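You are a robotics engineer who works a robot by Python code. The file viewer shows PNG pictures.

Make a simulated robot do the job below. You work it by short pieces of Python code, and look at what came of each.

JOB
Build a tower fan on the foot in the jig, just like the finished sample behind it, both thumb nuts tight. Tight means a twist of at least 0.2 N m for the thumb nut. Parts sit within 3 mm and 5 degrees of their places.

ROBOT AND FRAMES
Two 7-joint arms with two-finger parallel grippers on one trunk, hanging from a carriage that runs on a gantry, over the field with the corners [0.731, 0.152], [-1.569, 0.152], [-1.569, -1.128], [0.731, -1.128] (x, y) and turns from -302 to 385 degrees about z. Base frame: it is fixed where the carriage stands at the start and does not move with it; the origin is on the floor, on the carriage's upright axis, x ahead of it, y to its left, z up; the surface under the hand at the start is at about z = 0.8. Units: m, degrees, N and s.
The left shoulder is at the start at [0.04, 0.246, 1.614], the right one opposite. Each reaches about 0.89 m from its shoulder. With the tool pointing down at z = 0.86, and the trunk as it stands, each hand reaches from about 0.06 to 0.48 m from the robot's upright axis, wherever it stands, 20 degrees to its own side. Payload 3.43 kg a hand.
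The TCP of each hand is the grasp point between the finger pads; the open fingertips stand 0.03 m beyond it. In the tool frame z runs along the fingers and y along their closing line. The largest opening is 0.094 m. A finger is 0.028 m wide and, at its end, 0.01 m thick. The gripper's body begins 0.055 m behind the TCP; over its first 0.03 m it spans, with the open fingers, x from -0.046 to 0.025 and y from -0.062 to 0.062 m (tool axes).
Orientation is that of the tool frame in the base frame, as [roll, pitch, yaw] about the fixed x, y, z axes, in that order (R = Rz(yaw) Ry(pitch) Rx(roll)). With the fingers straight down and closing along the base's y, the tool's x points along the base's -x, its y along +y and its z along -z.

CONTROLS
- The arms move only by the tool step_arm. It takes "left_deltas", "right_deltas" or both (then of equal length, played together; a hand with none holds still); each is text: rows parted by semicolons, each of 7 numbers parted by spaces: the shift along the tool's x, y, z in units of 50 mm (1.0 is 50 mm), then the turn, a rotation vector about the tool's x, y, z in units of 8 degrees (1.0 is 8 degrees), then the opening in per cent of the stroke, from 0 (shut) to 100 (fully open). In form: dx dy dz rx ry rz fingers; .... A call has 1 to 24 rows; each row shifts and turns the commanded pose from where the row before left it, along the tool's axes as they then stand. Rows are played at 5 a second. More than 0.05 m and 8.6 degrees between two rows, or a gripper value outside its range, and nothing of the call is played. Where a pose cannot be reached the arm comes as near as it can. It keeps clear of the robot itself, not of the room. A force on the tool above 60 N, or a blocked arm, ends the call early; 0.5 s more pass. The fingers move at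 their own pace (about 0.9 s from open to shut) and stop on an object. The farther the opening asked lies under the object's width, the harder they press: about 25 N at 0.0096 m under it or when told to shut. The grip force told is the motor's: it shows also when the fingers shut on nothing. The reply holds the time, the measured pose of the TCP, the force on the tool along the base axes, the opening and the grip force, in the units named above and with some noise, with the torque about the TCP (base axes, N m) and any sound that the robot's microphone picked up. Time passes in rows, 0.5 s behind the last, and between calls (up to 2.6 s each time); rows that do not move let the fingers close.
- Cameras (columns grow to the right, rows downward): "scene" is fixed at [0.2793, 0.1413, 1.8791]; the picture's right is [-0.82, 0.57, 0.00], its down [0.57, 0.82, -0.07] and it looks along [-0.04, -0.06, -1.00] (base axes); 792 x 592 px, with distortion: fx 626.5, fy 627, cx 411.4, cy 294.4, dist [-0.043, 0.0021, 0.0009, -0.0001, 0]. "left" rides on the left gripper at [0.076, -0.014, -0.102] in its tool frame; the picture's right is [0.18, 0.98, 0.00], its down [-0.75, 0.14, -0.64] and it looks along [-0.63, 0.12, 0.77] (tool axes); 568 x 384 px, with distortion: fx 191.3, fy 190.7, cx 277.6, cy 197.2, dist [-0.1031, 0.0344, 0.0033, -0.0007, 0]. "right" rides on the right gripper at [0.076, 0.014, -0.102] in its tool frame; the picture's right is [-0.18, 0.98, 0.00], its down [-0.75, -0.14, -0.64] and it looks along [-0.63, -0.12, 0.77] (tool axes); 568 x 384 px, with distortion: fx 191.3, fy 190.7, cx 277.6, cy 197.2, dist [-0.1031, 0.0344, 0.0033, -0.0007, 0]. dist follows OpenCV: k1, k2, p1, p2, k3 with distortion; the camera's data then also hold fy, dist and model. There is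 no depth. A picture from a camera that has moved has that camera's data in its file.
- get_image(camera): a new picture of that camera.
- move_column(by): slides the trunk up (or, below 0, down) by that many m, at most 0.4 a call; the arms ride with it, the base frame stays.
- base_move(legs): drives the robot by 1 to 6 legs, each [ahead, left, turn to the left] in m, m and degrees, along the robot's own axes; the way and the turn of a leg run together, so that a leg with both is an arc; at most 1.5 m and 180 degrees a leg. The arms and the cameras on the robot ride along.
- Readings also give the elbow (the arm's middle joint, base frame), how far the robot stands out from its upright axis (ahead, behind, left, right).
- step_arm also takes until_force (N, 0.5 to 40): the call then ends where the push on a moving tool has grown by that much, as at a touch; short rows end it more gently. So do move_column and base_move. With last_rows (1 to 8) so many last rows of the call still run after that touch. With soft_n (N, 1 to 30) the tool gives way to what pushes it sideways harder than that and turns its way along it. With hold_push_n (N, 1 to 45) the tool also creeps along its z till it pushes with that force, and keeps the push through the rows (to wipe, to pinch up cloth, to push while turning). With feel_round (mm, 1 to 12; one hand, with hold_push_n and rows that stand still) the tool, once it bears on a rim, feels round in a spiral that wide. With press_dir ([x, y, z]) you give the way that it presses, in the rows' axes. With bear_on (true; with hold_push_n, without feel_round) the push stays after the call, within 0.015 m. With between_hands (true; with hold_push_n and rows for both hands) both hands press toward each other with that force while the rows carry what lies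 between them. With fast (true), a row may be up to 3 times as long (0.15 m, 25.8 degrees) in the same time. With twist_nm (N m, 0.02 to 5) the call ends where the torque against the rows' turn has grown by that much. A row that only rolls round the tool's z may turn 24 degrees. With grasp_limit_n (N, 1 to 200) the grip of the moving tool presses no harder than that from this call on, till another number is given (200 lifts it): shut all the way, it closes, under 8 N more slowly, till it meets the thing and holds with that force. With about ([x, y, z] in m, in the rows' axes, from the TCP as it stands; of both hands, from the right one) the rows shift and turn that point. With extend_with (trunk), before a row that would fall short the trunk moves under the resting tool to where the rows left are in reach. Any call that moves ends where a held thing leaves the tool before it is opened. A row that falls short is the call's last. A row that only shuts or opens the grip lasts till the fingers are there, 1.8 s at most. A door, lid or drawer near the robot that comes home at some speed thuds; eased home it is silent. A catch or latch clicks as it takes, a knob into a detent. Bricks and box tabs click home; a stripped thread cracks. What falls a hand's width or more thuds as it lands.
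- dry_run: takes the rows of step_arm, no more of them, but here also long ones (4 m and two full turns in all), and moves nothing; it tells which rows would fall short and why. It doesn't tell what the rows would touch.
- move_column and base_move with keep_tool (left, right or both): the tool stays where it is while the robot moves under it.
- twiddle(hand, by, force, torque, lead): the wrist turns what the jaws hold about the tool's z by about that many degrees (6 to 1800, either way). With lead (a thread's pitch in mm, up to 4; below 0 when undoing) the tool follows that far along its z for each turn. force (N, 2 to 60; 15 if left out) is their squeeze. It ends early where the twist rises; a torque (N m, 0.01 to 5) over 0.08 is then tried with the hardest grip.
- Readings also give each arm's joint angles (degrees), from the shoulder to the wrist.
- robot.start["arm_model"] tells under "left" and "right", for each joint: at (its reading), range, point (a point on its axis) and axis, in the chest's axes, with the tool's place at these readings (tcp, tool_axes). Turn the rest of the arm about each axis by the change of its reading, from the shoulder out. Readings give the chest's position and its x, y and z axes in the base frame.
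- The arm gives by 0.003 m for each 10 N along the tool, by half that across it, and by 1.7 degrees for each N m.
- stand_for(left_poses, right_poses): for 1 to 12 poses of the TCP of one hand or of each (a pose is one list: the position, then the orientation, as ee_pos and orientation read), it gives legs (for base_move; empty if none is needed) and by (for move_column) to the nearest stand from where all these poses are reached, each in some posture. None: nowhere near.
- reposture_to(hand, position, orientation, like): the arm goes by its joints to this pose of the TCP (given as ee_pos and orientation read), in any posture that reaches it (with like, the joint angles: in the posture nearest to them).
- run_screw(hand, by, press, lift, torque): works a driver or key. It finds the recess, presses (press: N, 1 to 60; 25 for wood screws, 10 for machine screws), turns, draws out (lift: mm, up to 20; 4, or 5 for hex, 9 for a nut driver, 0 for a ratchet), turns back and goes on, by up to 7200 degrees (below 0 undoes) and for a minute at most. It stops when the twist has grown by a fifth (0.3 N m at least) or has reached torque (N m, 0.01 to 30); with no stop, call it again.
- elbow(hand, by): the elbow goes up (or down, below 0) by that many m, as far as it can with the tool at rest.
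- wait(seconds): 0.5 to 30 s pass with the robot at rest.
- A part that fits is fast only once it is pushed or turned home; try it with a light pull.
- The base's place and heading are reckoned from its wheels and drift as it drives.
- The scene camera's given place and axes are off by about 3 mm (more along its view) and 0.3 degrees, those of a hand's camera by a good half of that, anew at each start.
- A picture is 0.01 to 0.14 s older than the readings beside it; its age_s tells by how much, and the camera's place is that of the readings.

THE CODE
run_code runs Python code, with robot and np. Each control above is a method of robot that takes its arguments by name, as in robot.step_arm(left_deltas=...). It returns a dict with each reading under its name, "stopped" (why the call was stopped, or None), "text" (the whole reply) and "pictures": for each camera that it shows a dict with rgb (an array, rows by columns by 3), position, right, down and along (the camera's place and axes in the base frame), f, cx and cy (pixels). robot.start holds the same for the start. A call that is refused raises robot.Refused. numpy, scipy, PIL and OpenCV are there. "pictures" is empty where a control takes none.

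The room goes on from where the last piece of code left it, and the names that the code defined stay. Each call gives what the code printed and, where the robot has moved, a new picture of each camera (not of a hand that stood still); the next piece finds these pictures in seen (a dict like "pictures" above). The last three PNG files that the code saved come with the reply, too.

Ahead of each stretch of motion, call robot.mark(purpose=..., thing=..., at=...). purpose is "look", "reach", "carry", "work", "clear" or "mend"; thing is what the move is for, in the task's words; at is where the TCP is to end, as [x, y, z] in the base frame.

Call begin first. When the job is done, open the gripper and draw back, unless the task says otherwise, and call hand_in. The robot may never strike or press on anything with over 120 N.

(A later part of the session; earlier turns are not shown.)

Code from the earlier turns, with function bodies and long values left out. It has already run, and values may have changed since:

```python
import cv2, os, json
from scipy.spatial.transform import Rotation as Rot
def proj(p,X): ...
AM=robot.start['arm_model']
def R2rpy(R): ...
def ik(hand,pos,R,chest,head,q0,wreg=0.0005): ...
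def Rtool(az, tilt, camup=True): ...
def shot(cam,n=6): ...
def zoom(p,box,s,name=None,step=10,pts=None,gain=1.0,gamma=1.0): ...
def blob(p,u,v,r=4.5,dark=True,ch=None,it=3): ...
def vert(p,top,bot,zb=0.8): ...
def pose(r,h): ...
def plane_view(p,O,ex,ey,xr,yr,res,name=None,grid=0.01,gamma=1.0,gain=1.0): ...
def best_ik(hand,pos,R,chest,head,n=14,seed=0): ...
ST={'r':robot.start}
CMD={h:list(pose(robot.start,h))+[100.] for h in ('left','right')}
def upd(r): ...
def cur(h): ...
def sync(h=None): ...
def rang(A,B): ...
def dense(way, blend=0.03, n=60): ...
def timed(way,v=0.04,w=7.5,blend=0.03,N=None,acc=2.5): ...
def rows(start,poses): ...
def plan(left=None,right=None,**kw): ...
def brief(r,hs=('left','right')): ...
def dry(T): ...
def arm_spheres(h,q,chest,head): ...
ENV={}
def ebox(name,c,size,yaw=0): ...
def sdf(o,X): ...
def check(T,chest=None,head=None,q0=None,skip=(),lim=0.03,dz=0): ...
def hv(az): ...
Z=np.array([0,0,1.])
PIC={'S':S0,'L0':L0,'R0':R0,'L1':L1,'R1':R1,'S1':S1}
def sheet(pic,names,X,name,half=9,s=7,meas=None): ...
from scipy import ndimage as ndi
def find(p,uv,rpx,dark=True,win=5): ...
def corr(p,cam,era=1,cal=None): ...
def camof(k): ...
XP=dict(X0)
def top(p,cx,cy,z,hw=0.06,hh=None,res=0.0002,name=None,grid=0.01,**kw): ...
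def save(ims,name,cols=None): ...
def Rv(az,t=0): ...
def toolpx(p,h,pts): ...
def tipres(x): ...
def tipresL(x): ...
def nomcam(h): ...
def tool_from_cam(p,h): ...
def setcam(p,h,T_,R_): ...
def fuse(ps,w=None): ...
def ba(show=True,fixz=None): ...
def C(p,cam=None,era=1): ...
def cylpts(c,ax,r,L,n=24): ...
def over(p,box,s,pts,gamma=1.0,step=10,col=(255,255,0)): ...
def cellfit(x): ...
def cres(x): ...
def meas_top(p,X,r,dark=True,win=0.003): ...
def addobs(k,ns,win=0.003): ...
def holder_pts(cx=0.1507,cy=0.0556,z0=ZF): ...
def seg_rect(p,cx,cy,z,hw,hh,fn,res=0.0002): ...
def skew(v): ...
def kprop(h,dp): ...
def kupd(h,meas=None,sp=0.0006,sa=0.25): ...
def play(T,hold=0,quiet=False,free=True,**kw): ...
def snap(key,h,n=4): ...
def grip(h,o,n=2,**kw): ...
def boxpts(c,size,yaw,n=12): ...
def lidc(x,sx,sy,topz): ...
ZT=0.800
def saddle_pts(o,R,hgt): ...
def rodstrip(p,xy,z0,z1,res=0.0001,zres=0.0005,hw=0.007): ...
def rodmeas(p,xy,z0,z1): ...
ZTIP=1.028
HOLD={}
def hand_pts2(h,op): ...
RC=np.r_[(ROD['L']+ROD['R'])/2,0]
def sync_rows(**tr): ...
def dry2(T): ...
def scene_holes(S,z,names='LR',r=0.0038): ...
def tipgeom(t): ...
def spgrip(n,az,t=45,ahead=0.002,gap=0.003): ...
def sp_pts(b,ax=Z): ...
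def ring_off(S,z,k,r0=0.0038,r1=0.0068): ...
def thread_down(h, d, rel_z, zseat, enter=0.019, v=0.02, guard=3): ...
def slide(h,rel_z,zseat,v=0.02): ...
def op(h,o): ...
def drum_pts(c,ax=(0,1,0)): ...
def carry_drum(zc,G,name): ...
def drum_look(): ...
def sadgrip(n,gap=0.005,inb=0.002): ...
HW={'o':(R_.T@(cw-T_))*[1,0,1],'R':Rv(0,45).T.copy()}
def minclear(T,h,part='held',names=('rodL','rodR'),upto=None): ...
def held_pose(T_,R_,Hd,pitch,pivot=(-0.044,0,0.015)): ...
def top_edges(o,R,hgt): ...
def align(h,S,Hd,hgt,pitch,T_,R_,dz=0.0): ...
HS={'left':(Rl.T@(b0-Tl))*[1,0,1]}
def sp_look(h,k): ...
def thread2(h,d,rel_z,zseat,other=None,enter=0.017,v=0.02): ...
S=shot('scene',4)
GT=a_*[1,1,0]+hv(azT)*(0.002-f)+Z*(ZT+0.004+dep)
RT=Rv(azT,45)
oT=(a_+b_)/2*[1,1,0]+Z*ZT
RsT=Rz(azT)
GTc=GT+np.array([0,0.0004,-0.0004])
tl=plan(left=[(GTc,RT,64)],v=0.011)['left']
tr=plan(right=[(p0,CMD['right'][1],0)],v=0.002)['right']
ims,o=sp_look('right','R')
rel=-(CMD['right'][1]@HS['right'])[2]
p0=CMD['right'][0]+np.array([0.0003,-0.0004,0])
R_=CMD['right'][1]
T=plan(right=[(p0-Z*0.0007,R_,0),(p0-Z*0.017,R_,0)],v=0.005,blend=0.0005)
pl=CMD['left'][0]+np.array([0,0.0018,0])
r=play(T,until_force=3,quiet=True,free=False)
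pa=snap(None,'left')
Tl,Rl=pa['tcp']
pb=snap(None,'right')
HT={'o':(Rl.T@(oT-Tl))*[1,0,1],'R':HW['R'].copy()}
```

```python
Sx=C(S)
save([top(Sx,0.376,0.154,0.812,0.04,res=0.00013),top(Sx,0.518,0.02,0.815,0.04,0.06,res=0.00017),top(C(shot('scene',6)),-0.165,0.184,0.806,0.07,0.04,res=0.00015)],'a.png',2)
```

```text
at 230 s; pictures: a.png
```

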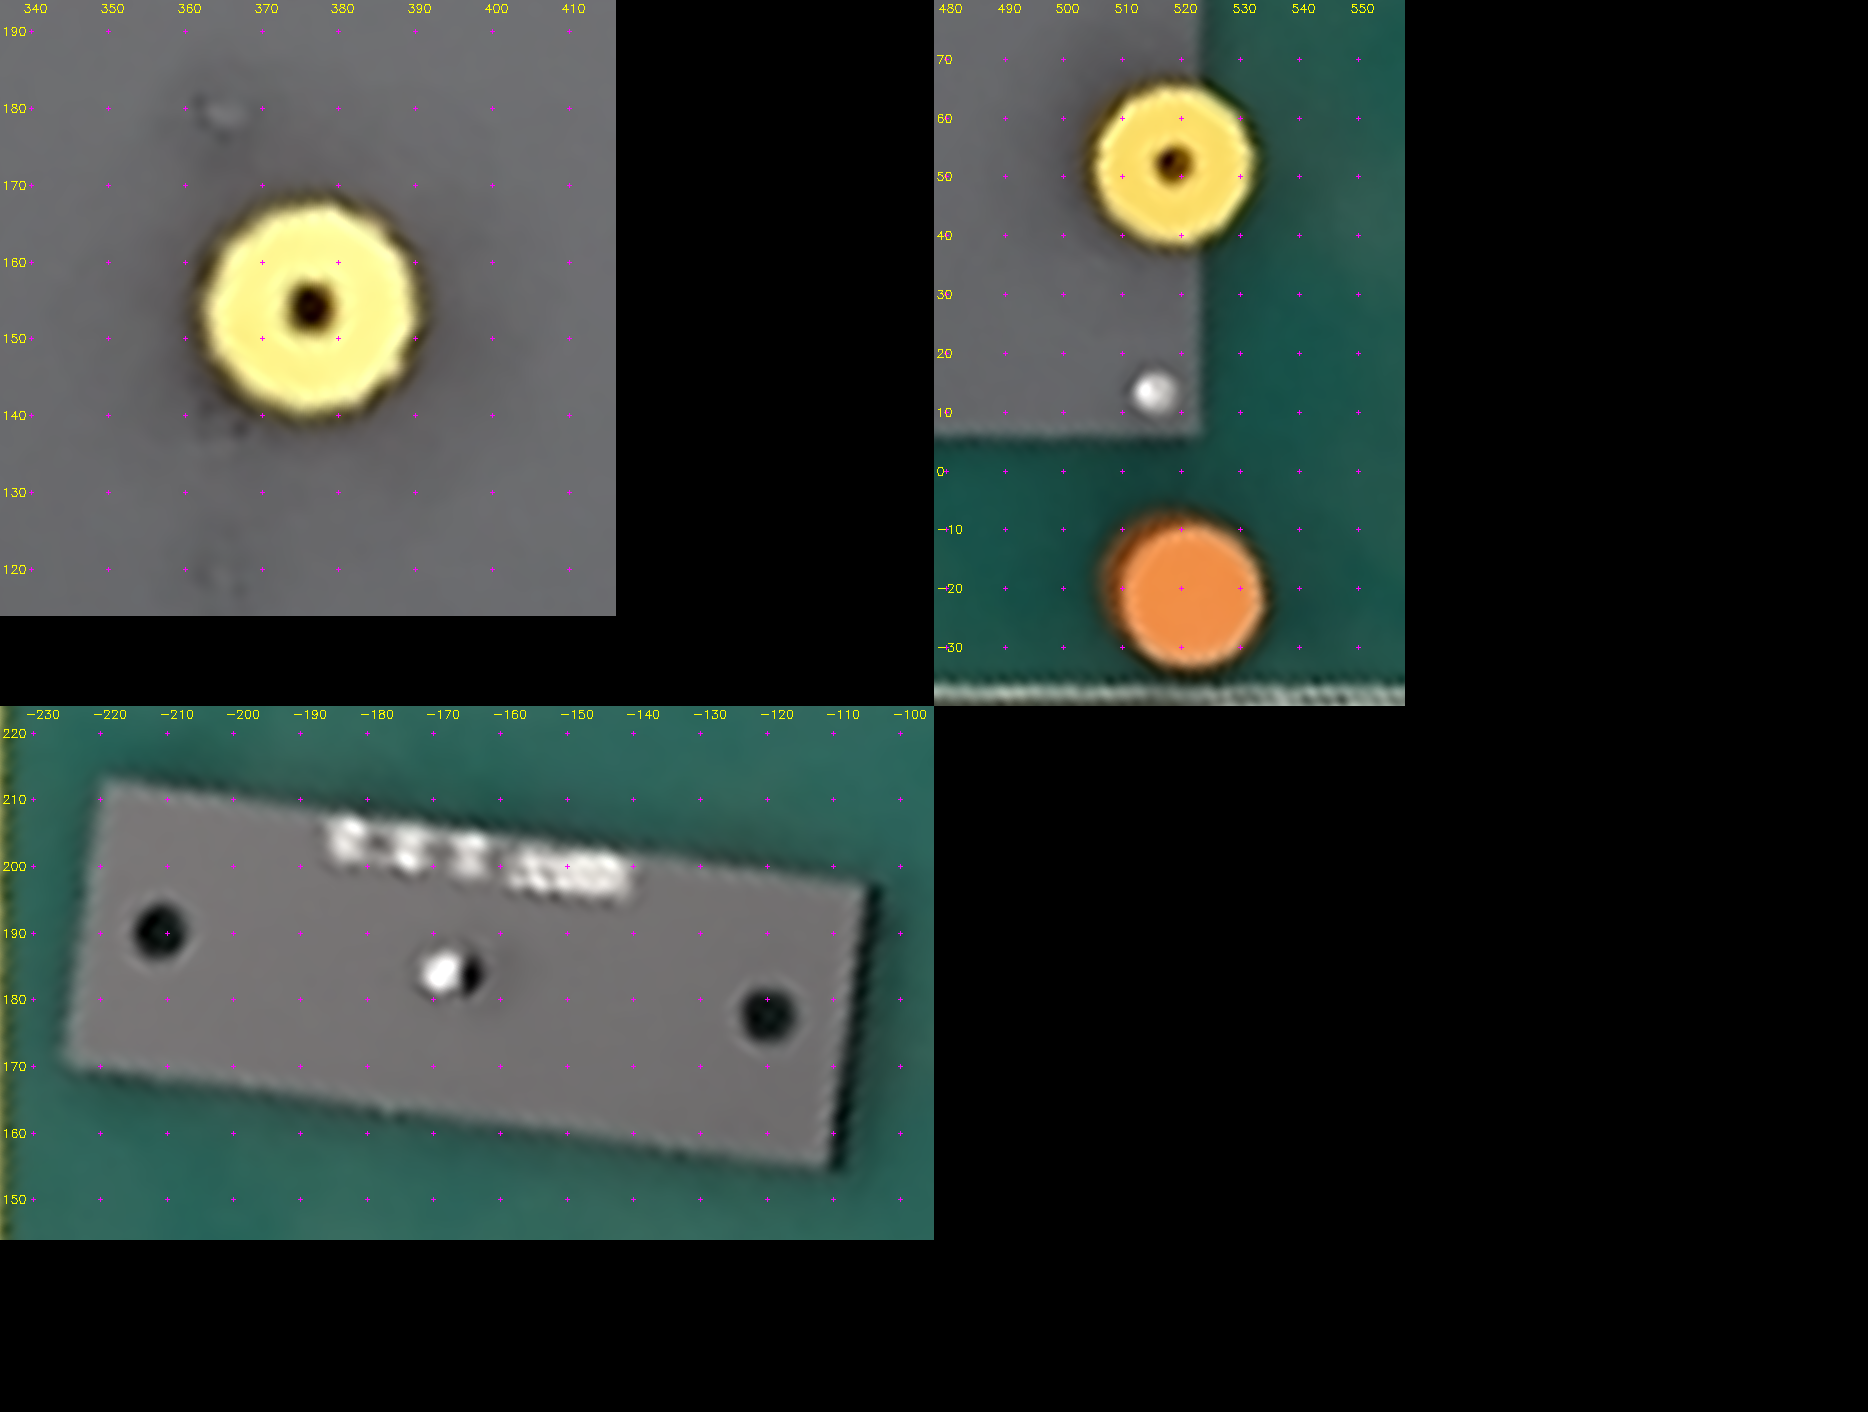

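```python
ebox('p3R',(0.1971,0.1292,0.968),(0.015,0.015,0.026)); HOLD.pop('right',None); ENV.pop('teal',None)
HOLD['left']=(saddle_pts(HT['o'],HT['R'],0.024),47)
Rt=Rv(-0.12,47.2)
o_,R_=held_pose(np.zeros(3),Rt,HT,2.2,pivot=(-0.058,0,0.015))
Gt=np.r_[RC[:2],ZTIP+0.008]-o_; print(Gt)
pl,Rl=CMD['left'][:2]
wl=[(pl+np.array([-0.005,0,0.06]),Rl,0),((-0.045,0.075,1.085),Rt,0),(Gt+np.array([-0.03,-0.01,0.016]),Rt,0),(Gt,Rt,0)]
bl=[0.03,0.05,0.015]
tl=plan(left=wl,v=0.028,w=6,blend=bl)['left']
check({'left':plan(left=wl,v=0.012,w=3,blend=bl)['left']},lim=0.03)
RN=Rv(120,0); GN=XP['nut0']*[1,1,0]+Z*(0.811+0.0297); preN=GN+Z*0.025
pr,Rr=CMD['right'][:2]
op('right',26)
wr=[(pr+np.array([0.04,0,0.012]),Rr,26),((0.37,0.15,0.93),Rv(128,8),42),(preN,RN,42)]
tr=[(pr,Rr,26)]*2+plan(right=wr,v=0.03,blend=[0.015,0.04])['right']
check({'right':plan(right=wr+[(GN,RN,42)],v=0.012,blend=[0.015,0.04,0.005])['right']},lim=0.025)
op('right',0)
T=sync_rows(left=(0,tl),right=(0,tr)); print(len(tl),len(tr)); ok=dry2(T)
```

```text
[0.0951 0.1294 1.0709]
left 35 rows, ik err mm 0.0 q end [40, 53, -72, 120, -44, -6, 44] near: ['held-table 4mm@0', 'held-jig 7mm@0', 'finger-table 7mm@0', 'held-rodL 12mm@34', 'held-rodR 16mm@33', 'finger-rodL 23mm@34']
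right 24 rows, ik err mm 0.0 q end [14, 33, -45, 84, -62, -52, 72] near: ['finger-nut0 2mm@22', 'finger-s3 4mm@0', 'finger-p3R 4mm@0', 'finger-plate 6mm@23', 'finger-rodR 9mm@0', 'finger-drum3 9mm@0', 'finger-table 11mm@23']
16 16
16 rows, dry: every row is in reach
at 230 s; pictures: scene
```

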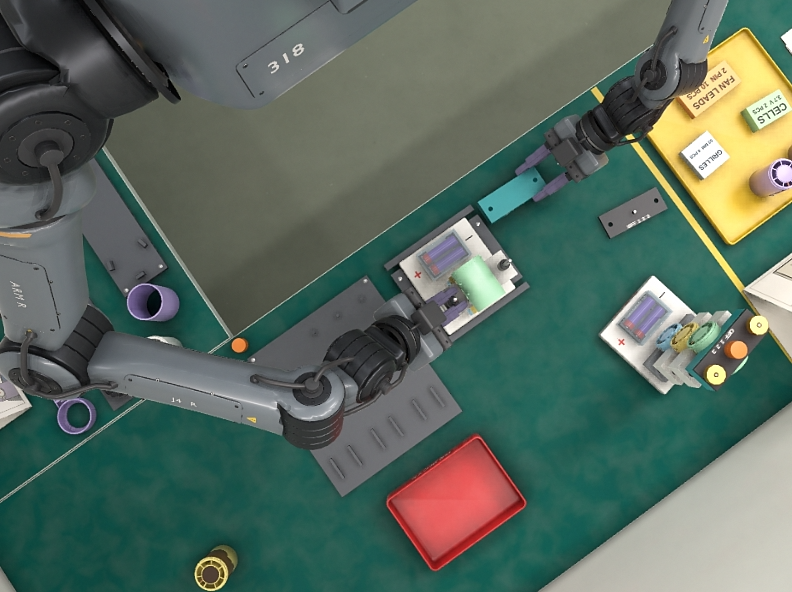

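```python
robot.mark(purpose='carry',thing='teal cap; right hand reaches for the first thumb nut',at=[float(x) for x in Gt])
play(T)
S=shot('scene',6); pa=snap(None,'left'); T_,R_=pa['tcp']; pb=snap('N0','right')
o2,R2=held_pose(T_,R_,HT,2.2,pivot=(-0.058,0,0.015))
Gn,Rn,tg=align('left',S,HT,0.024,2.2,T_,R_)
def nut_pts(t): return np.vstack([cylpts(t-Z*0.004,Z,0.0135,0.008,24),cylpts(t,Z,0.003,0,10)])
save([top(C(S),0.151,0.13,o2[2]+0.024,0.075,0.04),over(C(pa),(230,100,330,210),7,top_edges(o2,R2,0.024)),over(C(pb),(220,90,330,180),7,nut_pts(XP['nut0']))],'a.png',2)
```

```text
t 233.6 stopped: None | base [0.1561, -0.2015, 90.8] chest [0.1565, -0.1997, 1.4674]
  left [0.098  0.1243 1.0697] err mm [ 2.9 -5.1 -1.2] deg [ 0.07  0.5  -0.21] F [-0.6, -0.1, -1.2] M [-0.01, 0.02, 0.0] open 0.0435 grip 24.7 q [38.4, 52.0, -70.6, 119.8, -44.8, -6.8, 43.4]
  right [0.3759 0.1546 0.8661] err mm [0.1 0.7 0.4] deg [ 0.01 -0.22  0.3 ] F [0.1, 0.7, 0.0] M [-0.02, -0.01, -0.01] open 0.0394 grip 0.1 q [13.9, 33.9, -42.4, 87.8, -68.8, -53.1, 76.7]
  >> left joints allow a turn about the tool's z of: [220.0, -130.0] | right joints allow a turn about the tool's z of: [260.0, -300.0]
hole offsets mm {'L': array([ 1.26, -4.6 ]), 'R': array([ 1.07, -4.79])} z 1.0589 1.0583
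turn [-0.04 -0.36  0.13]
at 234 s; pictures: scene, right, left, a.png
```

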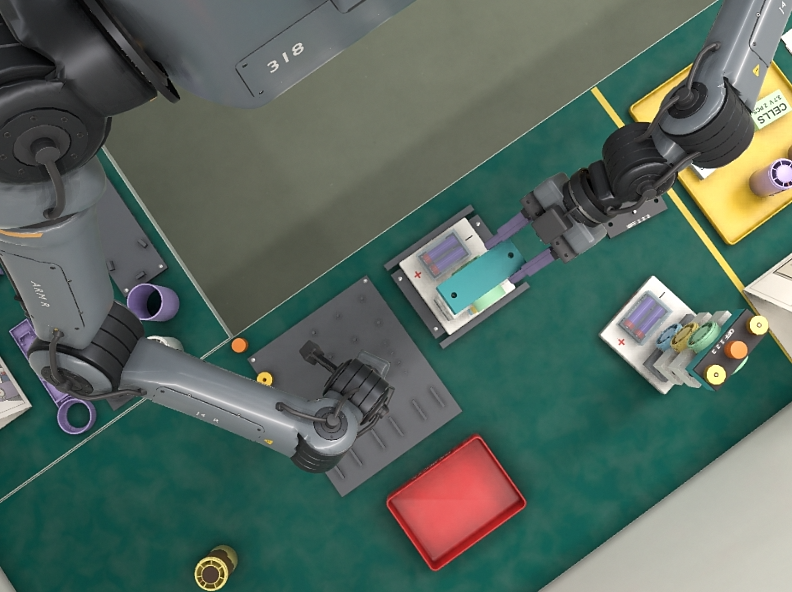

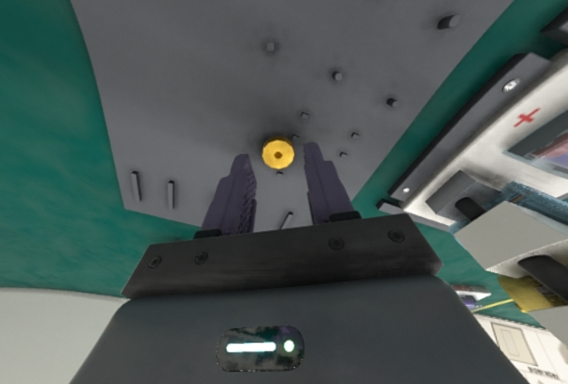

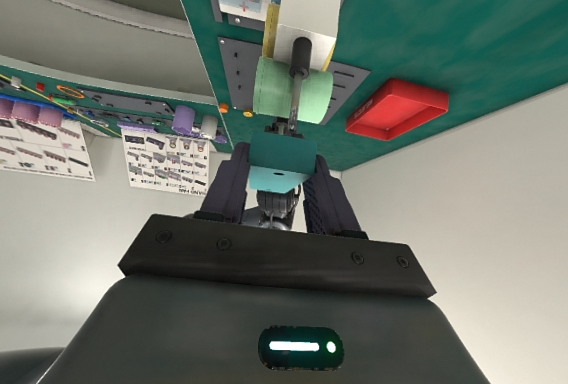

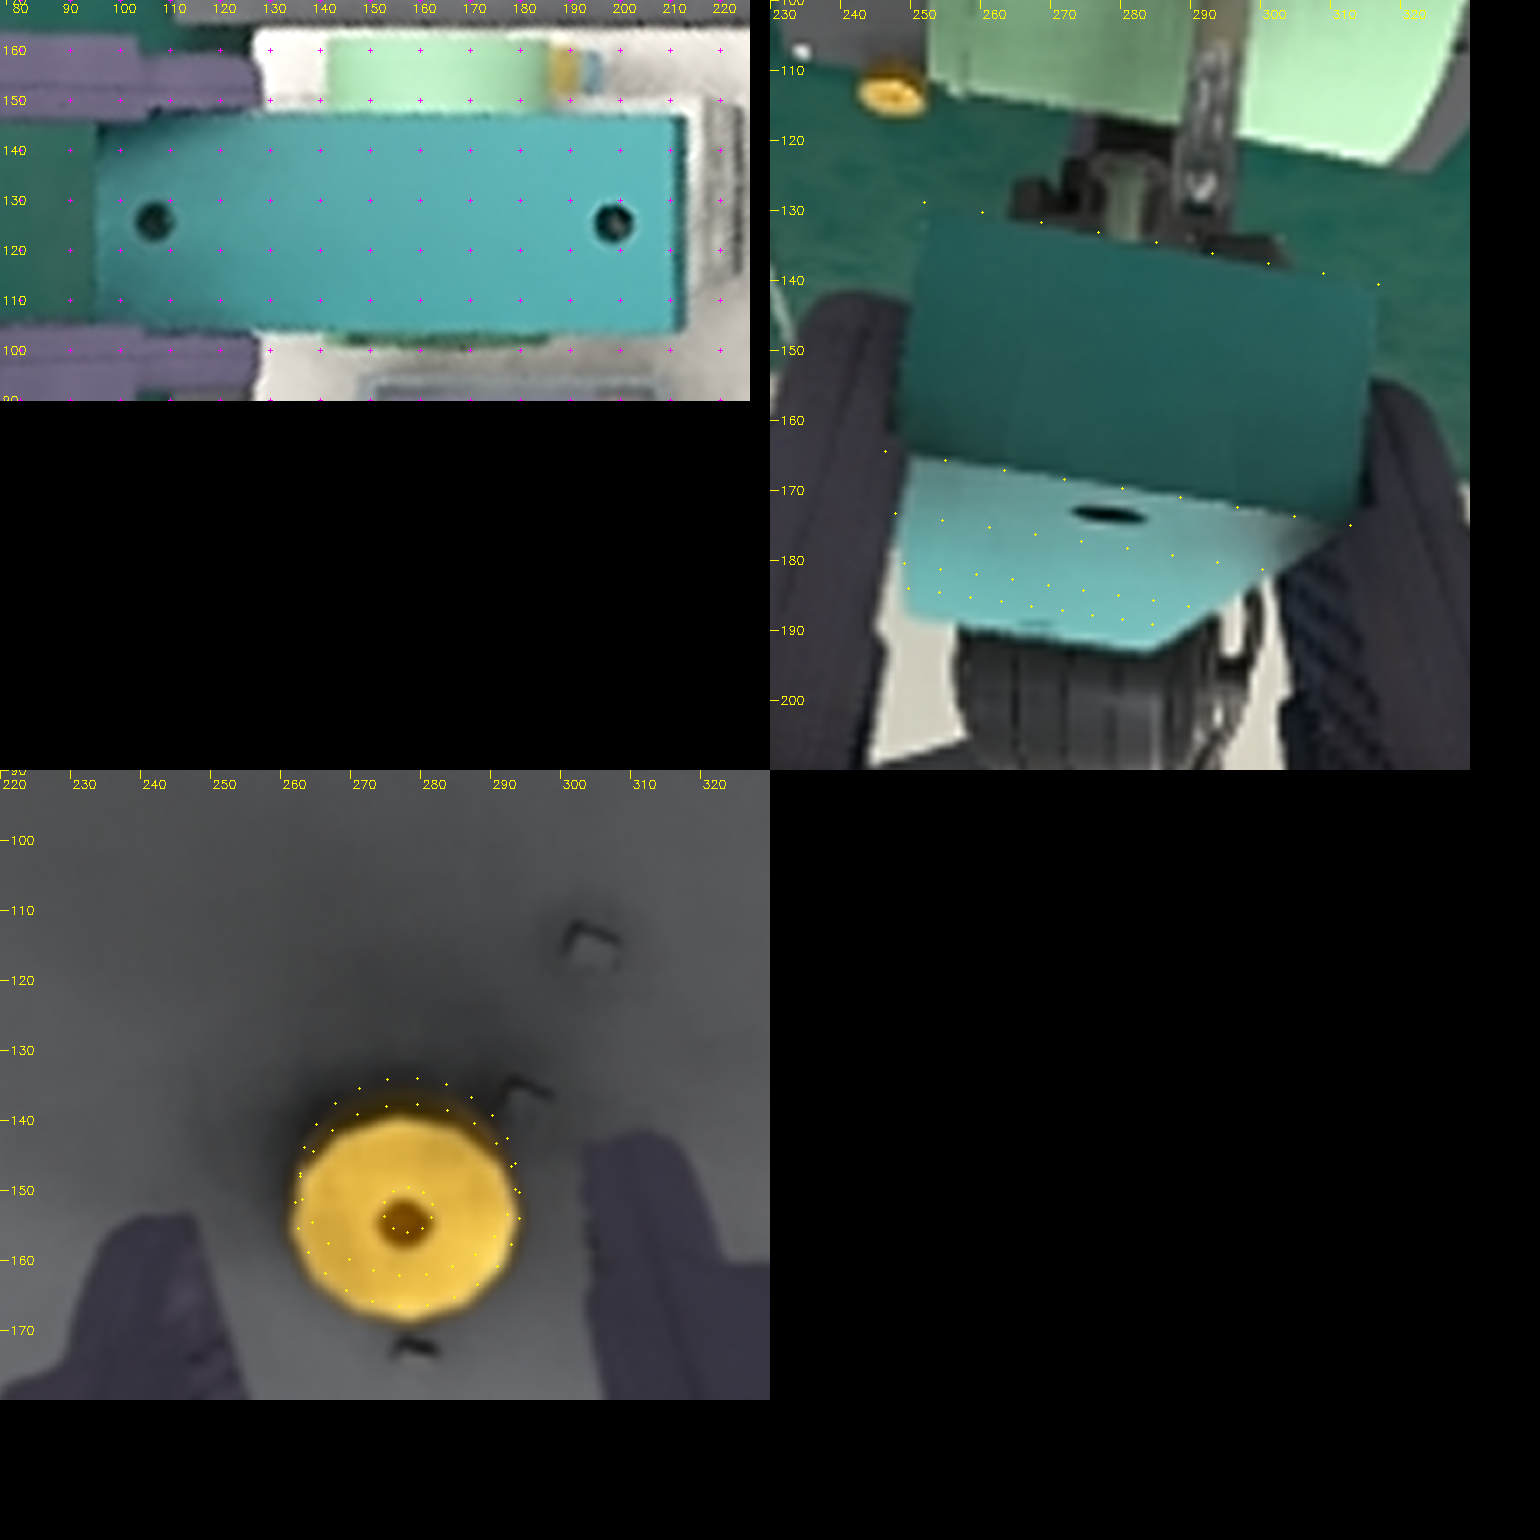

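```python
Gn,Rn,tg=align('left',S,HT,0.024,0.0,T_,R_)
o2,R2=held_pose(T_,R_,HT,0.0,pivot=(-0.058,0,0.015))
Gn=Gn+Z*(ZTIP+0.004+0.024-tg[2]); print((Gn-CMD['left'][0])*1000,tg)
tl=plan(left=[(Gn,Rn,0)],v=0.003,w=1)['left']
GNc=GN+hv(120)*0.001
tr=plan(right=[(GNc,RN,42)],v=0.008)['right']
play(sync_rows(left=(0,tl),right=(0,tr)),free=False)
S=shot('scene',6); pa=snap(None,'left'); T_,R_=pa['tcp']; pb=snap('N1','right')
o2,R2=held_pose(T_,R_,HT,0,pivot=(-0.058,0,0.015))
Gn,Rn,tg=align('left',S,HT,0.024,0,T_,R_)
save([top(C(S),0.151,0.13,o2[2]+0.024,0.075,0.04),over(C(pa),(230,100,330,210),7,top_edges(o2,R2,0.024)),over(C(pb),(220,110,330,200),7,nut_pts(XP['nut0']))],'a.png',2)
```

```text
hole offsets mm {'L': array([ 1.35, -4.59]), 'R': array([ 1.46, -4.71])} z 1.0593 1.0623
turn [-0.03  1.83  0.08]
[-1.0894  4.5769 -3.041 ] [0.1511 0.1293 1.0623]
t 235.2 stopped: None | base [0.1561, -0.2015, 90.8] chest [0.1566, -0.1996, 1.4673]
  left [0.0964 0.1307 1.0667] err mm [ 0.4  0.2 -0.3] deg [-0.07  0.22 -0.29] F [0.5, -0.3, -1.1] M [0.03, 0.0, 0.02] open 0.0435 grip 24.6 q [39.4, 51.1, -70.7, 118.9, -46.4, -7.6, 44.1]
  right [0.376  0.1535 0.8396] err mm [ 0.7 -1.3 -1.1] deg [ 0.01 -0.22  0.3 ] F [0.2, 0.4, -0.3] M [-0.02, -0.01, 0.0] open 0.0394 grip 0.1 q [13.8, 33.2, -44.7, 83.5, -61.8, -51.8, 70.9]
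  >> left joints allow a turn about the tool's z of: [220.0, -130.0] | right joints allow a turn about the tool's z of: [240.0, -300.0]
hole offsets mm {'L': array([-0.41,  1.48]), 'R': array([-0.11,  1.11])} z 1.0561 1.0563
turn [0.05 0.16 0.23]
at 235 s; pictures: scene, right, left, a.png
```

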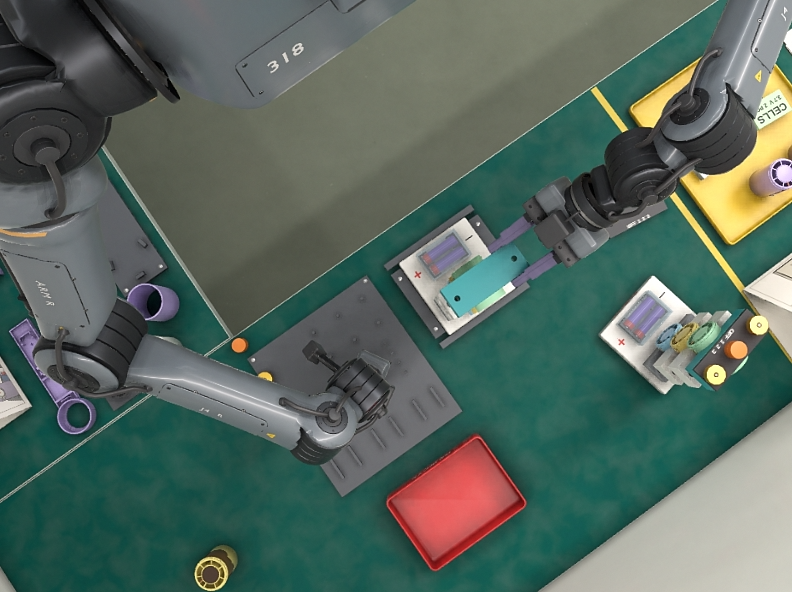

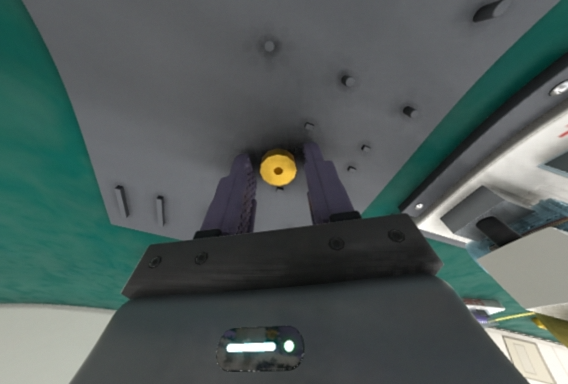

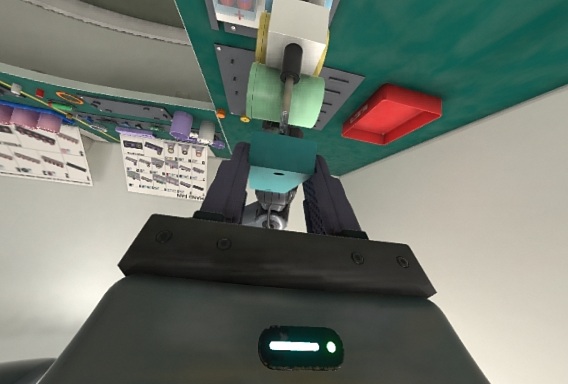

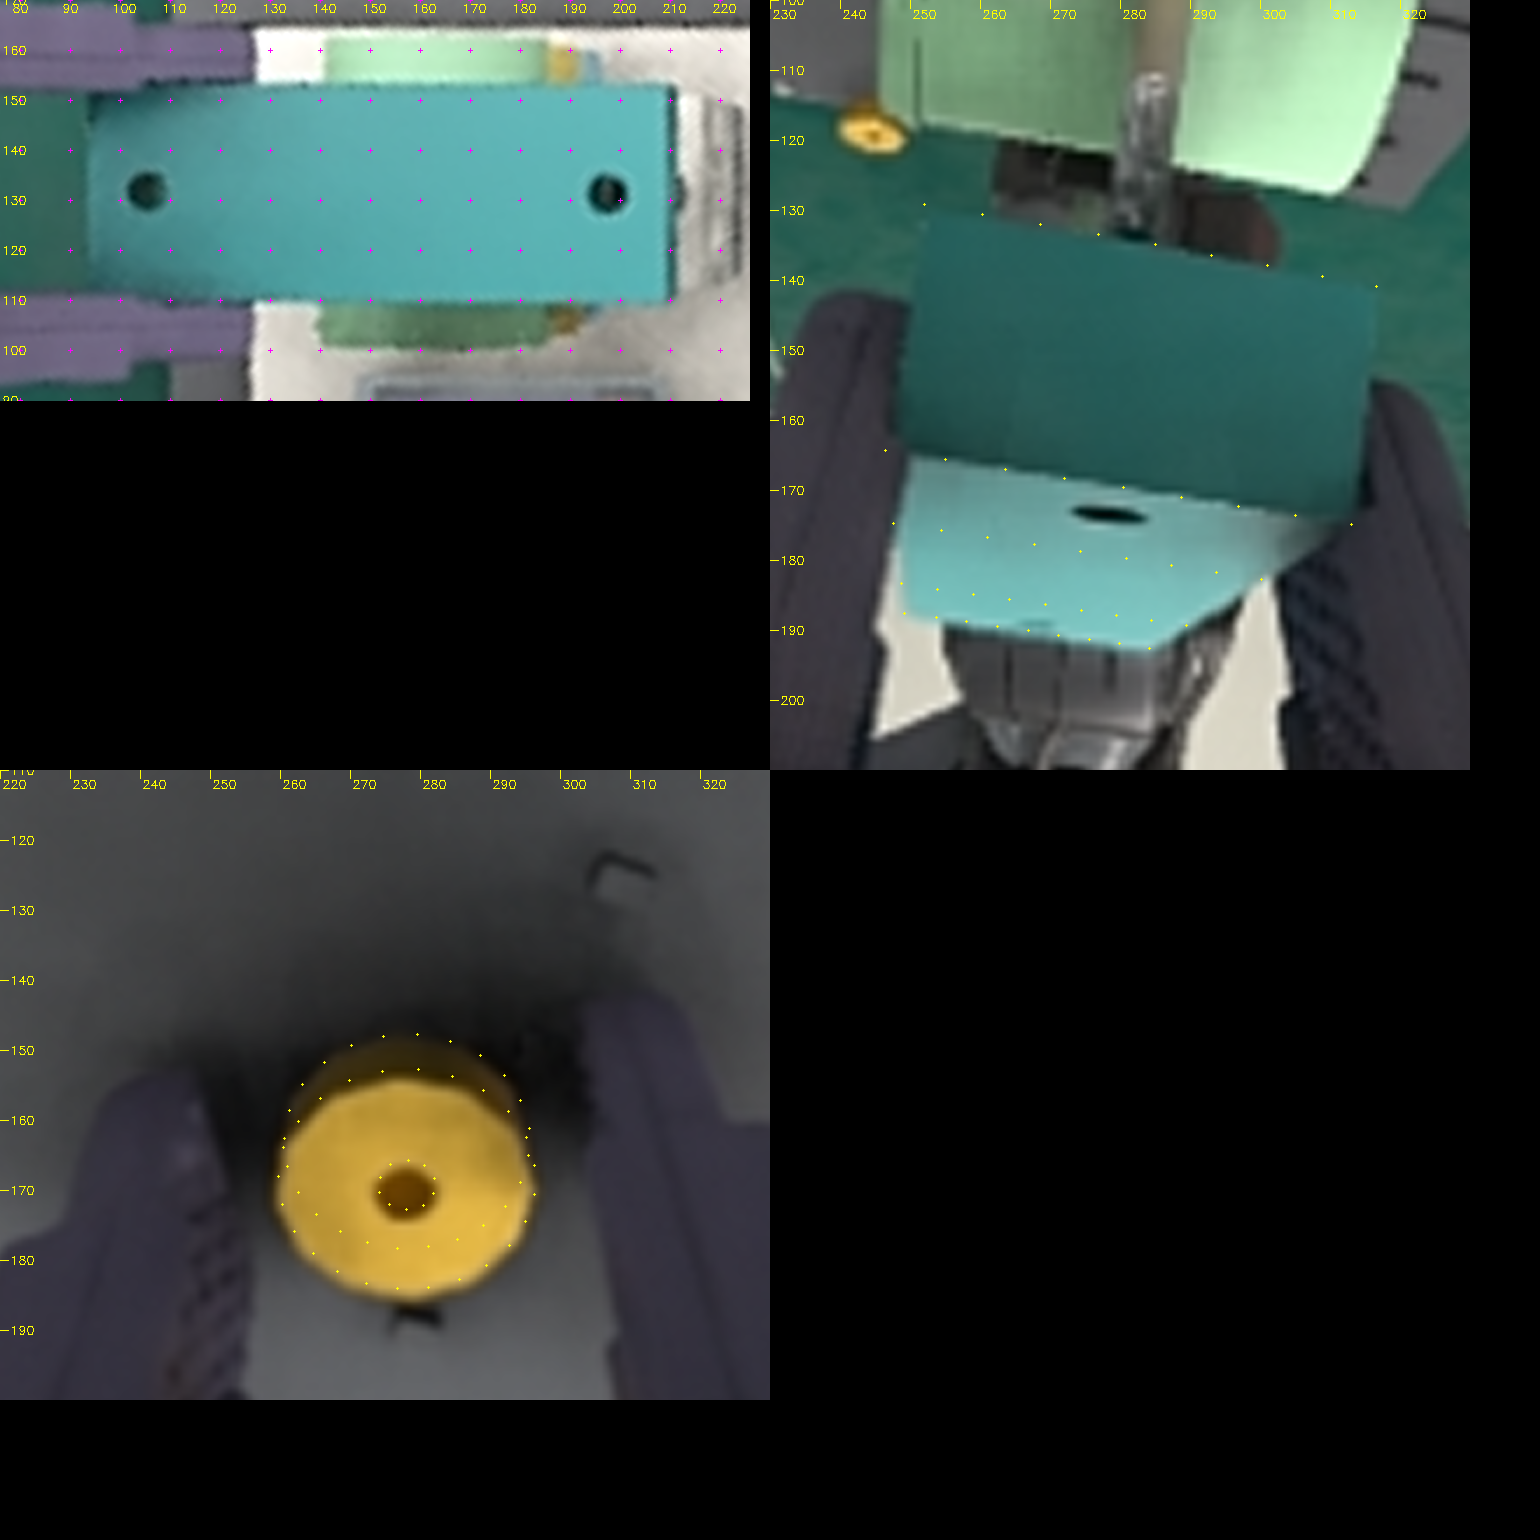

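```python
def nut_meas(p,X,r=0.0132):
    # centre of the yellow top face, in the plane z=X[2]
    res=0.0001; hw=0.02; xs=np.arange(-hw,hw,res); A,B=np.meshgrid(xs,xs)
    uv=proj(p,np.c_[X[0]+A.ravel(),X[1]+B.ravel(),np.full(A.size,X[2])]).astype(np.float32)
    im=cv2.remap(p['rgbf'].astype(np.float32),uv[:,0].reshape(A.shape),uv[:,1].reshape(A.shape),cv2.INTER_CUBIC)
    g=im[...,0]+im[...,1]-im[...,2]; hi=np.percentile(g[np.hypot(A,B)<0.011],50); lo=np.percentile(g[np.hypot(A,B)>0.017],50)
    m=g>lo+0.55*(hi-lo); lab,n=ndi.label(m); m=lab==np.argmax(np.bincount(lab[m])); mf=ndi.binary_fill_holes(m); hole=mf&~m
    return np.array([X[0]+A[mf].mean(),X[1]+B[mf].mean(),X[2]]),2*np.sqrt(mf.sum()/np.pi)*res,np.array([X[0]+A[hole].mean(),X[1]+B[hole].mean(),X[2]]),2*np.sqrt(hole.sum()/np.pi)*res
for k in ('N0','N1'):
    p=PIC[k]; T_,R_=p['tcp']
    for z in (0.818,0.819,0.820):
        c,d,hc,hd=nut_meas(C(p),XP['nut0']*[1,1,0]+Z*z); print(k,z,c.round(4),round(d*1000,2),hc.round(4),round(hd*1000,2),'tool',np.round(R_.T@((c+hc)/2-T_)*1000,2))
for z in (0.819,):
    print(nut_meas(Sx,XP['nut0']*[1,1,0]+Z*z)); print(nut_meas(Sx,XP['nut1']*[1,1,0]+Z*z))
```

```text
N0 0.818 [0.3754 0.1562 0.818 ] 26.87 [0.3753 0.1563 0.818 ] 5.09 tool [-1.94 -0.58 47.94]
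N0 0.819 [0.3756 0.1557 0.819 ] 26.67 [0.3755 0.1558 0.819 ] 5.07 tool [-1.43 -0.48 46.94]
N0 0.82 [0.3758 0.1552 0.82  ] 26.48 [0.3756 0.1553 0.82  ] 5.06 tool [-0.93 -0.4  45.94]
N1 0.818 [0.3754 0.1557 0.818 ] 26.96 [0.3752 0.1557 0.818 ] 5.14 tool [-1.79 -0.53 22.05]
N1 0.819 [0.3756 0.1551 0.819 ] 26.72 [0.3755 0.1551 0.819 ] 5.14 tool [-1.17 -0.42 21.05]
N1 0.82 [0.3758 0.1545 0.82  ] 26.48 [0.3757 0.1545 0.82  ] 5.13 tool [-0.55 -0.31 20.05]
(array([0.3758, 0.1539, 0.819 ]), np.float64(0.026125328521393397), array([0.3757, 0.1539, 0.819 ]), np.float64(0.006342053075951336))
(array([0.5177, 0.0524, 0.819 ]), np.float64(0.025931616477891016), array([0.5176, 0.0525, 0.819 ]), np.float64(0.00562720778695469))
at 235 s; pictures: none, as the robot has not moved
```

```python
p0,R0=CMD['left'][:2]
w=Rot.from_matrix(Rn@R0.T).as_rotvec()
G1=p0+(Gn-p0)*0.72; G1[2]=p0[2]-0.0015; R1=Rot.from_rotvec(w*0.7).as_matrix()@R0; print((G1-p0)*1000)
pr=CMD['right'][0]+RN@np.array([-0.0006,-0.0003,0])
play({'left':[(G1,R1,0)]*5,'right':[(pr,CMD['right'][1],42)]+[(pr,CMD['right'][1],0)]*4},free=False)
S=shot('scene',6); pa=snap(None,'left'); T_,R_=pa['tcp']; pb=snap('N2','right')
Gn,Rn,tg=align('left',S,HT,0.024,0,T_,R_)
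Tr,Rr=pb['tcp']
for z in (0.819,0.820):
    c,d,hc,hd=nut_meas(C(pb),XP['nut0']*[1,1,0]+Z*z); print(z,round(d*1000,2),'tool',np.round(Rr.T@(c-Tr)*1000,2),np.round(Rr.T@(hc-Tr)*1000,2))
save([over(C(pb),(220,110,330,200),7,nut_pts(XP['nut0']))],'a.png',1)
```

```text
[ 0.2092 -1.1001 -1.5   ]
t 236.6 stopped: None | base [0.1561, -0.2015, 90.8] chest [0.1566, -0.1996, 1.4673]
  left [0.0957 0.1294 1.0669] err mm [-0.5  0.   1.4] deg [ 0.11  0.41 -0.04] F [-1.0, 0.8, -0.8] M [0.02, 0.03, 0.02] open 0.0435 grip 24.9 q [39.1, 51.1, -70.8, 119.3, -46.1, -8.5, 44.1]
  right [0.3759 0.1553 0.8402] err mm [ 0.6 -0.1 -0.5] deg [ 0.01 -0.22 -0.2 ] F [-0.1, -0.5, 0.9] M [0.01, 0.01, -0.03] open 0.0242 grip 24.7 q [13.9, 33.0, -44.5, 83.3, -61.8, -51.9, 71.1]
  >> left_mean force: [-0.1, -0.31, -0.57] | right_mean force: [0.11, 0.03, 0.04] | left joints allow a turn about the tool's z of: [220.0, -130.0] | right joints allow a turn about the tool's z of: [240.0, -300.0]
hole offsets mm {'L': array([ 0.02, -0.24]), 'R': array([0.16, 0.09])} z 1.0555 1.0554
turn [-0.11 -0.09 -0.2 ]
0.819 26.08 tool [ 0.11 -0.71 21.5 ] [-1.35  0.03 21.5 ]
0.82 25.86 tool [ 0.71 -0.6  20.5 ] [-0.72  0.15 20.5 ]
at 237 s; pictures: scene, right, a.png
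```

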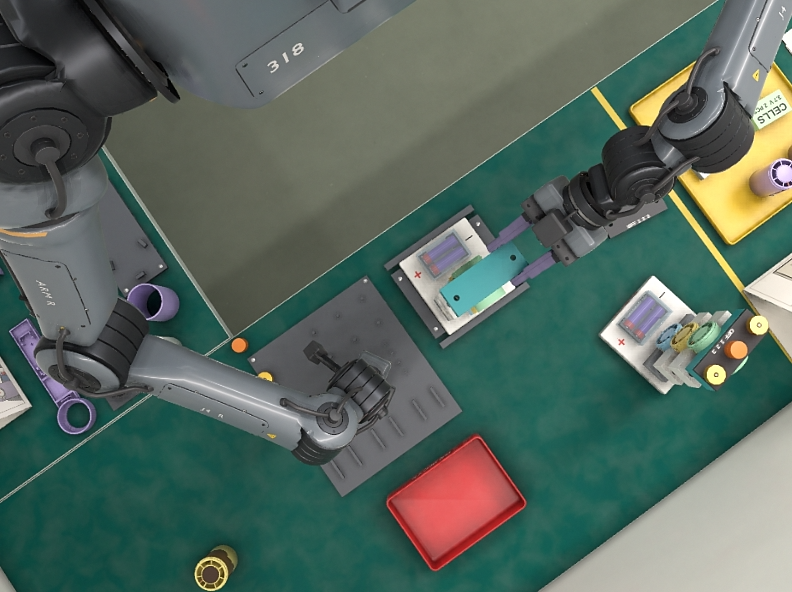

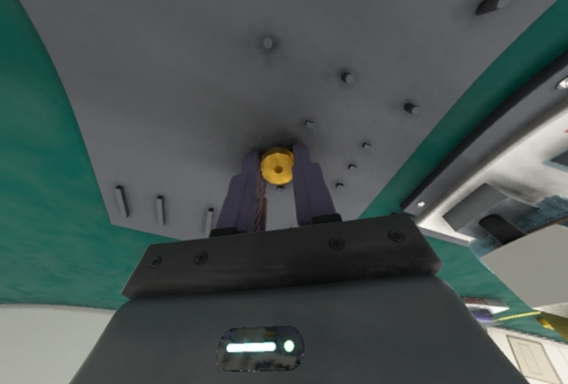

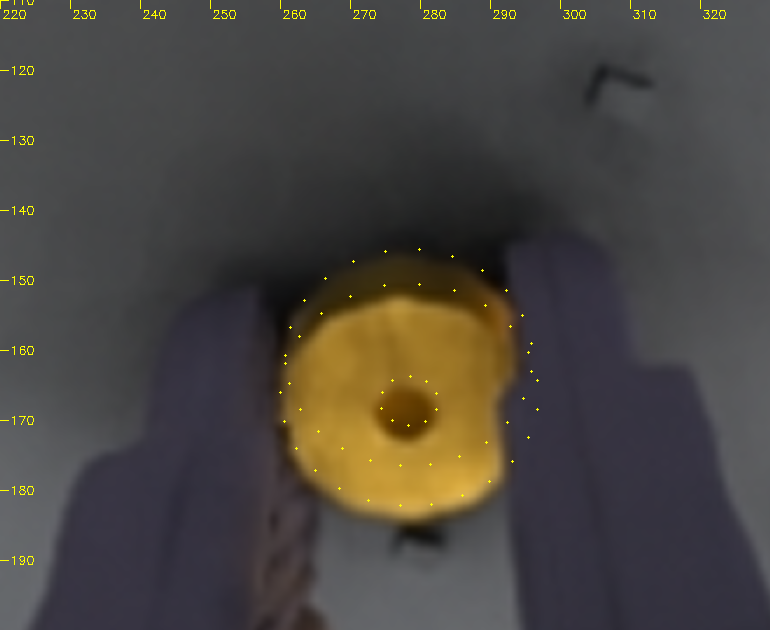

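```python
p0=CMD['left'][0].copy(); R_=CMD['left'][1]
robot.mark(purpose='carry',thing='teal cap',at=[float(p0[0]),float(p0[1]),1.016])
relT=-(R_@HT['o'])[2]; print(relT)
r=play(plan(left=[(p0-Z*0.016,R_,0)],v=0.005),until_force=3,free=False)
if not r['stopped']:
    r=play(plan(left=[((p0[0],p0[1],0.981+relT-0.005),R_,0)],v=0.007),until_force=6,free=False)
print('underside',cur('left')[0][2]-relT)
S=shot('scene',6); pa=snap(None,'left')
save([top(C(S),0.151,0.13,1.005,0.075,0.045),zoom(C(pa),(220,90,340,210),6)],'a.png',2)
```

```text
0.03458364336402344
t 238.2 stopped: None | base [0.1561, -0.2015, 90.8] chest [0.1565, -0.1996, 1.4673]
  left [0.0971 0.1292 1.0501] err mm [ 0.9 -0.2  0.6] deg [ 0.11  0.41 -0.04] F [-0.1, 0.4, -0.8] M [0.03, 0.06, -0.04] open 0.0435 grip 25.1 q [37.9, 50.3, -71.5, 117.0, -44.8, -8.5, 41.8]
  >> left joints allow a turn about the tool's z of: [220.0, -130.0]
t 240.8 stopped: stopped in row 8 (left hand): the force on the tool changed by as much as was asked; the commanded pose now lies on the row's line, as far along as the tool got | base [0.1561, -0.2015, 90.8] chest [0.156, -0.2014, 1.4668]
  left [0.0962 0.1312 1.0148] err mm [-0.   1.8  0.1] deg [ 0.11  0.41 -0.04] F [0.7, -0.2, 1.6] M [-0.02, 0.03, -0.06] open 0.0435 grip 24.9 q [36.6, 49.0, -74.3, 112.2, -41.3, -7.4, 37.1]
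  >> left joints allow a turn about the tool's z of: [220.0, -140.0] | stopped in row 8 (left hand): the force on the tool changed by as much as was asked; the commanded pose now lies on the row's line, as far along as the tool got
underside 0.9802163566359765
at 241 s; pictures: scene, left, a.png
```

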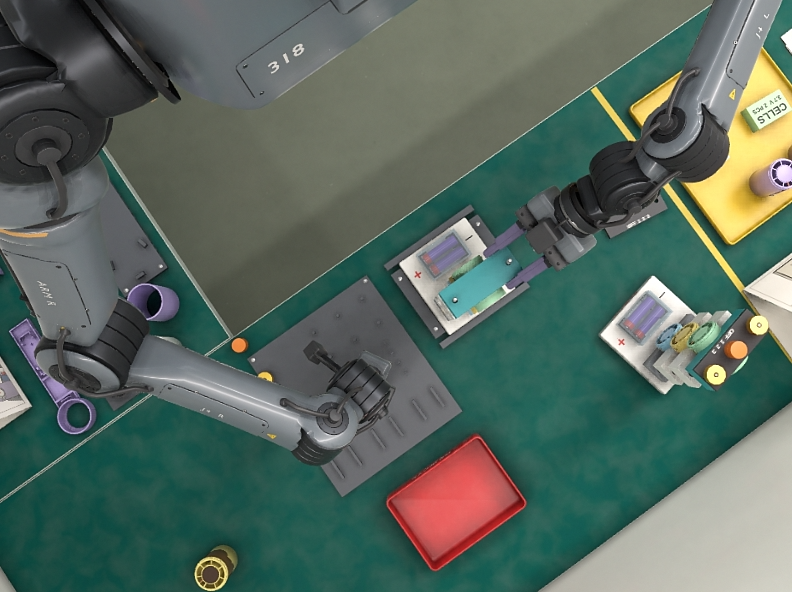

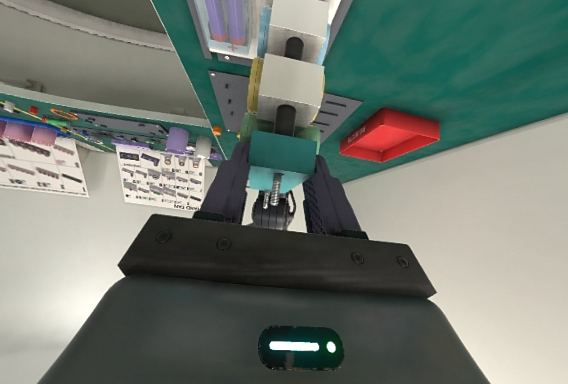

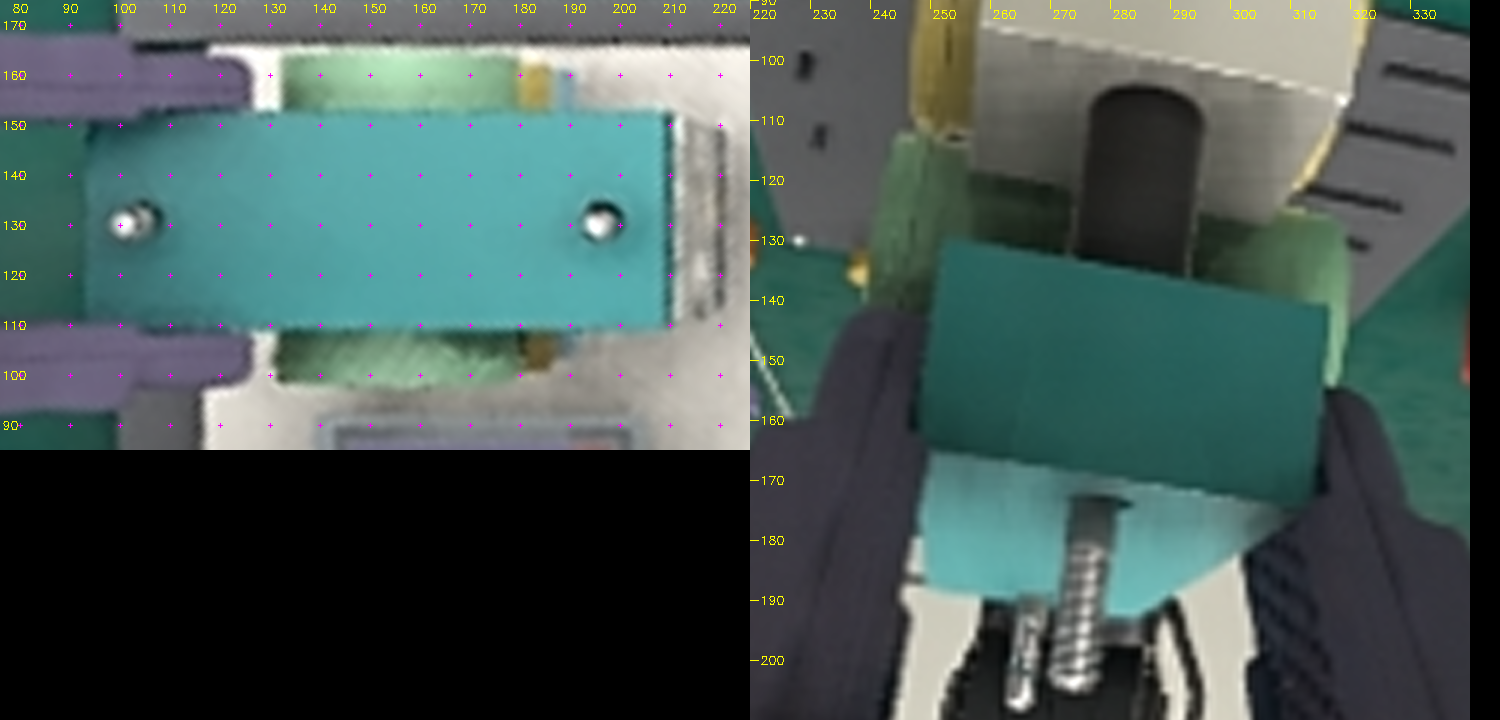

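```python
pa=snap('TH','left',12)
im=plane_view(C(pa),(0.1051,0,0),(0,1,0),(0,0,1),(0.119,0.140),(1.0,1.032),0.00005,None,0.002)
save([im],'a.png')
ebox('cap',(0.1511,0.1293,0.993),(0.116,0.044,0.024)); HOLD.pop('left',None)
a_,b_=XP['panel0'],XP['panel1']; azP=np.degrees(np.arctan2(*(b_-a_)[[1,0]])); oP=(a_+b_)/2*[1,1,0]+Z*ZT; print(azP,oP)
ch=np.array(ST['r']['chest position']); q=np.array(ST['r']['left_joint angles'])
for sgn in (1,-1):
    q0=q.copy()
    for s in np.linspace(0,1,9)[1:]:
        az=s*(azP if sgn>0 else azP-360); p=np.array([0.05,0.13,1.03])*(1-s)+(oP+Z*0.031)*s
        q0,e,a=ik('left',p,Rv(az,45*(1-s)),ch,90.8,q0)
    print(sgn,np.round(q0),round(e,1),round(a,1))
    for s in np.linspace(0,1,9)[1:]:
        az=(1-s)*(azP if sgn>0 else azP-360); p=np.array([0.151,0.13,1.065])*(s)+(oP+Z*0.14)*(1-s)
        q0,e,a=ik('left',p,Rv(az,0),ch+Z*0.11,90.8,q0)
    print('  at tower',np.round(q0),round(e,1),round(a,1))
print(AM['left']['range'])
```

```text
172.09396820323462 [-0.1652  0.1838  0.8   ]
1 [  6.  28. -17.  74. -60. -57. 153.] 0.0 0.0
  at tower [ 52.  12. -89.  90. -82. -37.  75.] 0.0 0.0
-1 [  69.   37. -135.   80.  -31.   -8. -143.] 0.0 0.0
  at tower [ 52.  12. -89.  90. -82. -37.  75.] 0.0 0.0
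[[-66.0, 170.0], [-23.0, 147.0], [-147.0, 147.0], [2.0, 144.0], [-84.0, 84.0], [-115.0, 115.0], [-172.0, 172.0]]
at 241 s; pictures: a.png
```

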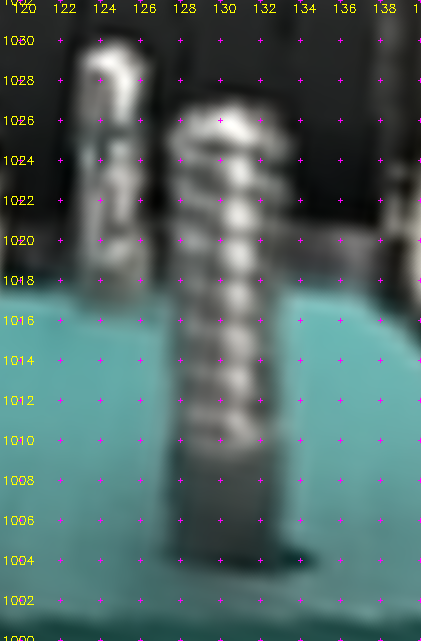

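```python
azP0=azP-180; RP=Rv(azP0,0); GP=oP+Z*(0.0015+0.0297); preP=GP+Z*0.024
pL,RL=CMD['left'][:2]
op('left',60)
wl=[(pL+np.array([-0.052,0,0.012]),RL,60),((-0.15,0.175,0.95),Rv(azP0,8),64),(preP,RP,64)]
bl=[0.015,0.05]
tl=[(pL,RL,60)]*3+plan(left=wl,v=0.035,blend=bl)['left']
res=check({'left':plan(left=wl+[(GP,RP,64)],v=0.012,blend=bl+[0.005])['left']},lim=0.03)
op('left',0)
T={'left':tl}; ok=dry2(T)
q0=res['left']
for s in np.linspace(0,1,9)[1:]:
    az=azP0*(1-s)-180*s; p=np.array([0.151,0.13,1.065])*(s)+(oP+Z*0.2)*(1-s)
    q0,e,a=ik('left',p,Rv(az,0),ch+Z*0.12,90.8,q0); print(np.round(q0),round(e,1))
```

```text
left 34 rows, ik err mm 0.0 q end [42, 45, -87, 76, -50, -23, 13] near: ['finger-table 1mm@33', 'finger-cap 6mm@0', 'finger-panel 7mm@32', 'finger-drum3 8mm@0', 'finger-p3L 21mm@0', 'finger-rodL 25mm@2', 'finger-s3 29mm@0']
16 rows, dry: every row is in reach
[ 48.  47. -89.  90. -57. -27.   4.] 0.0
[ 51.  44. -93.  93. -59. -28. -10.] 0.0
[ 54.  39. -97.  95. -61. -29. -24.] 0.0
[  57.   34. -100.   96.  -63.  -30.  -38.] 0.0
[  60.   28. -104.   96.  -64.  -29.  -52.] 0.0
[  62.   22. -107.   95.  -65.  -28.  -66.] 0.0
[  65.   15. -109.   94.  -66.  -26.  -81.] 0.0
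[  68.    8. -112.   92.  -66.  -23.  -97.] 0.0
at 241 s; pictures: scene
```

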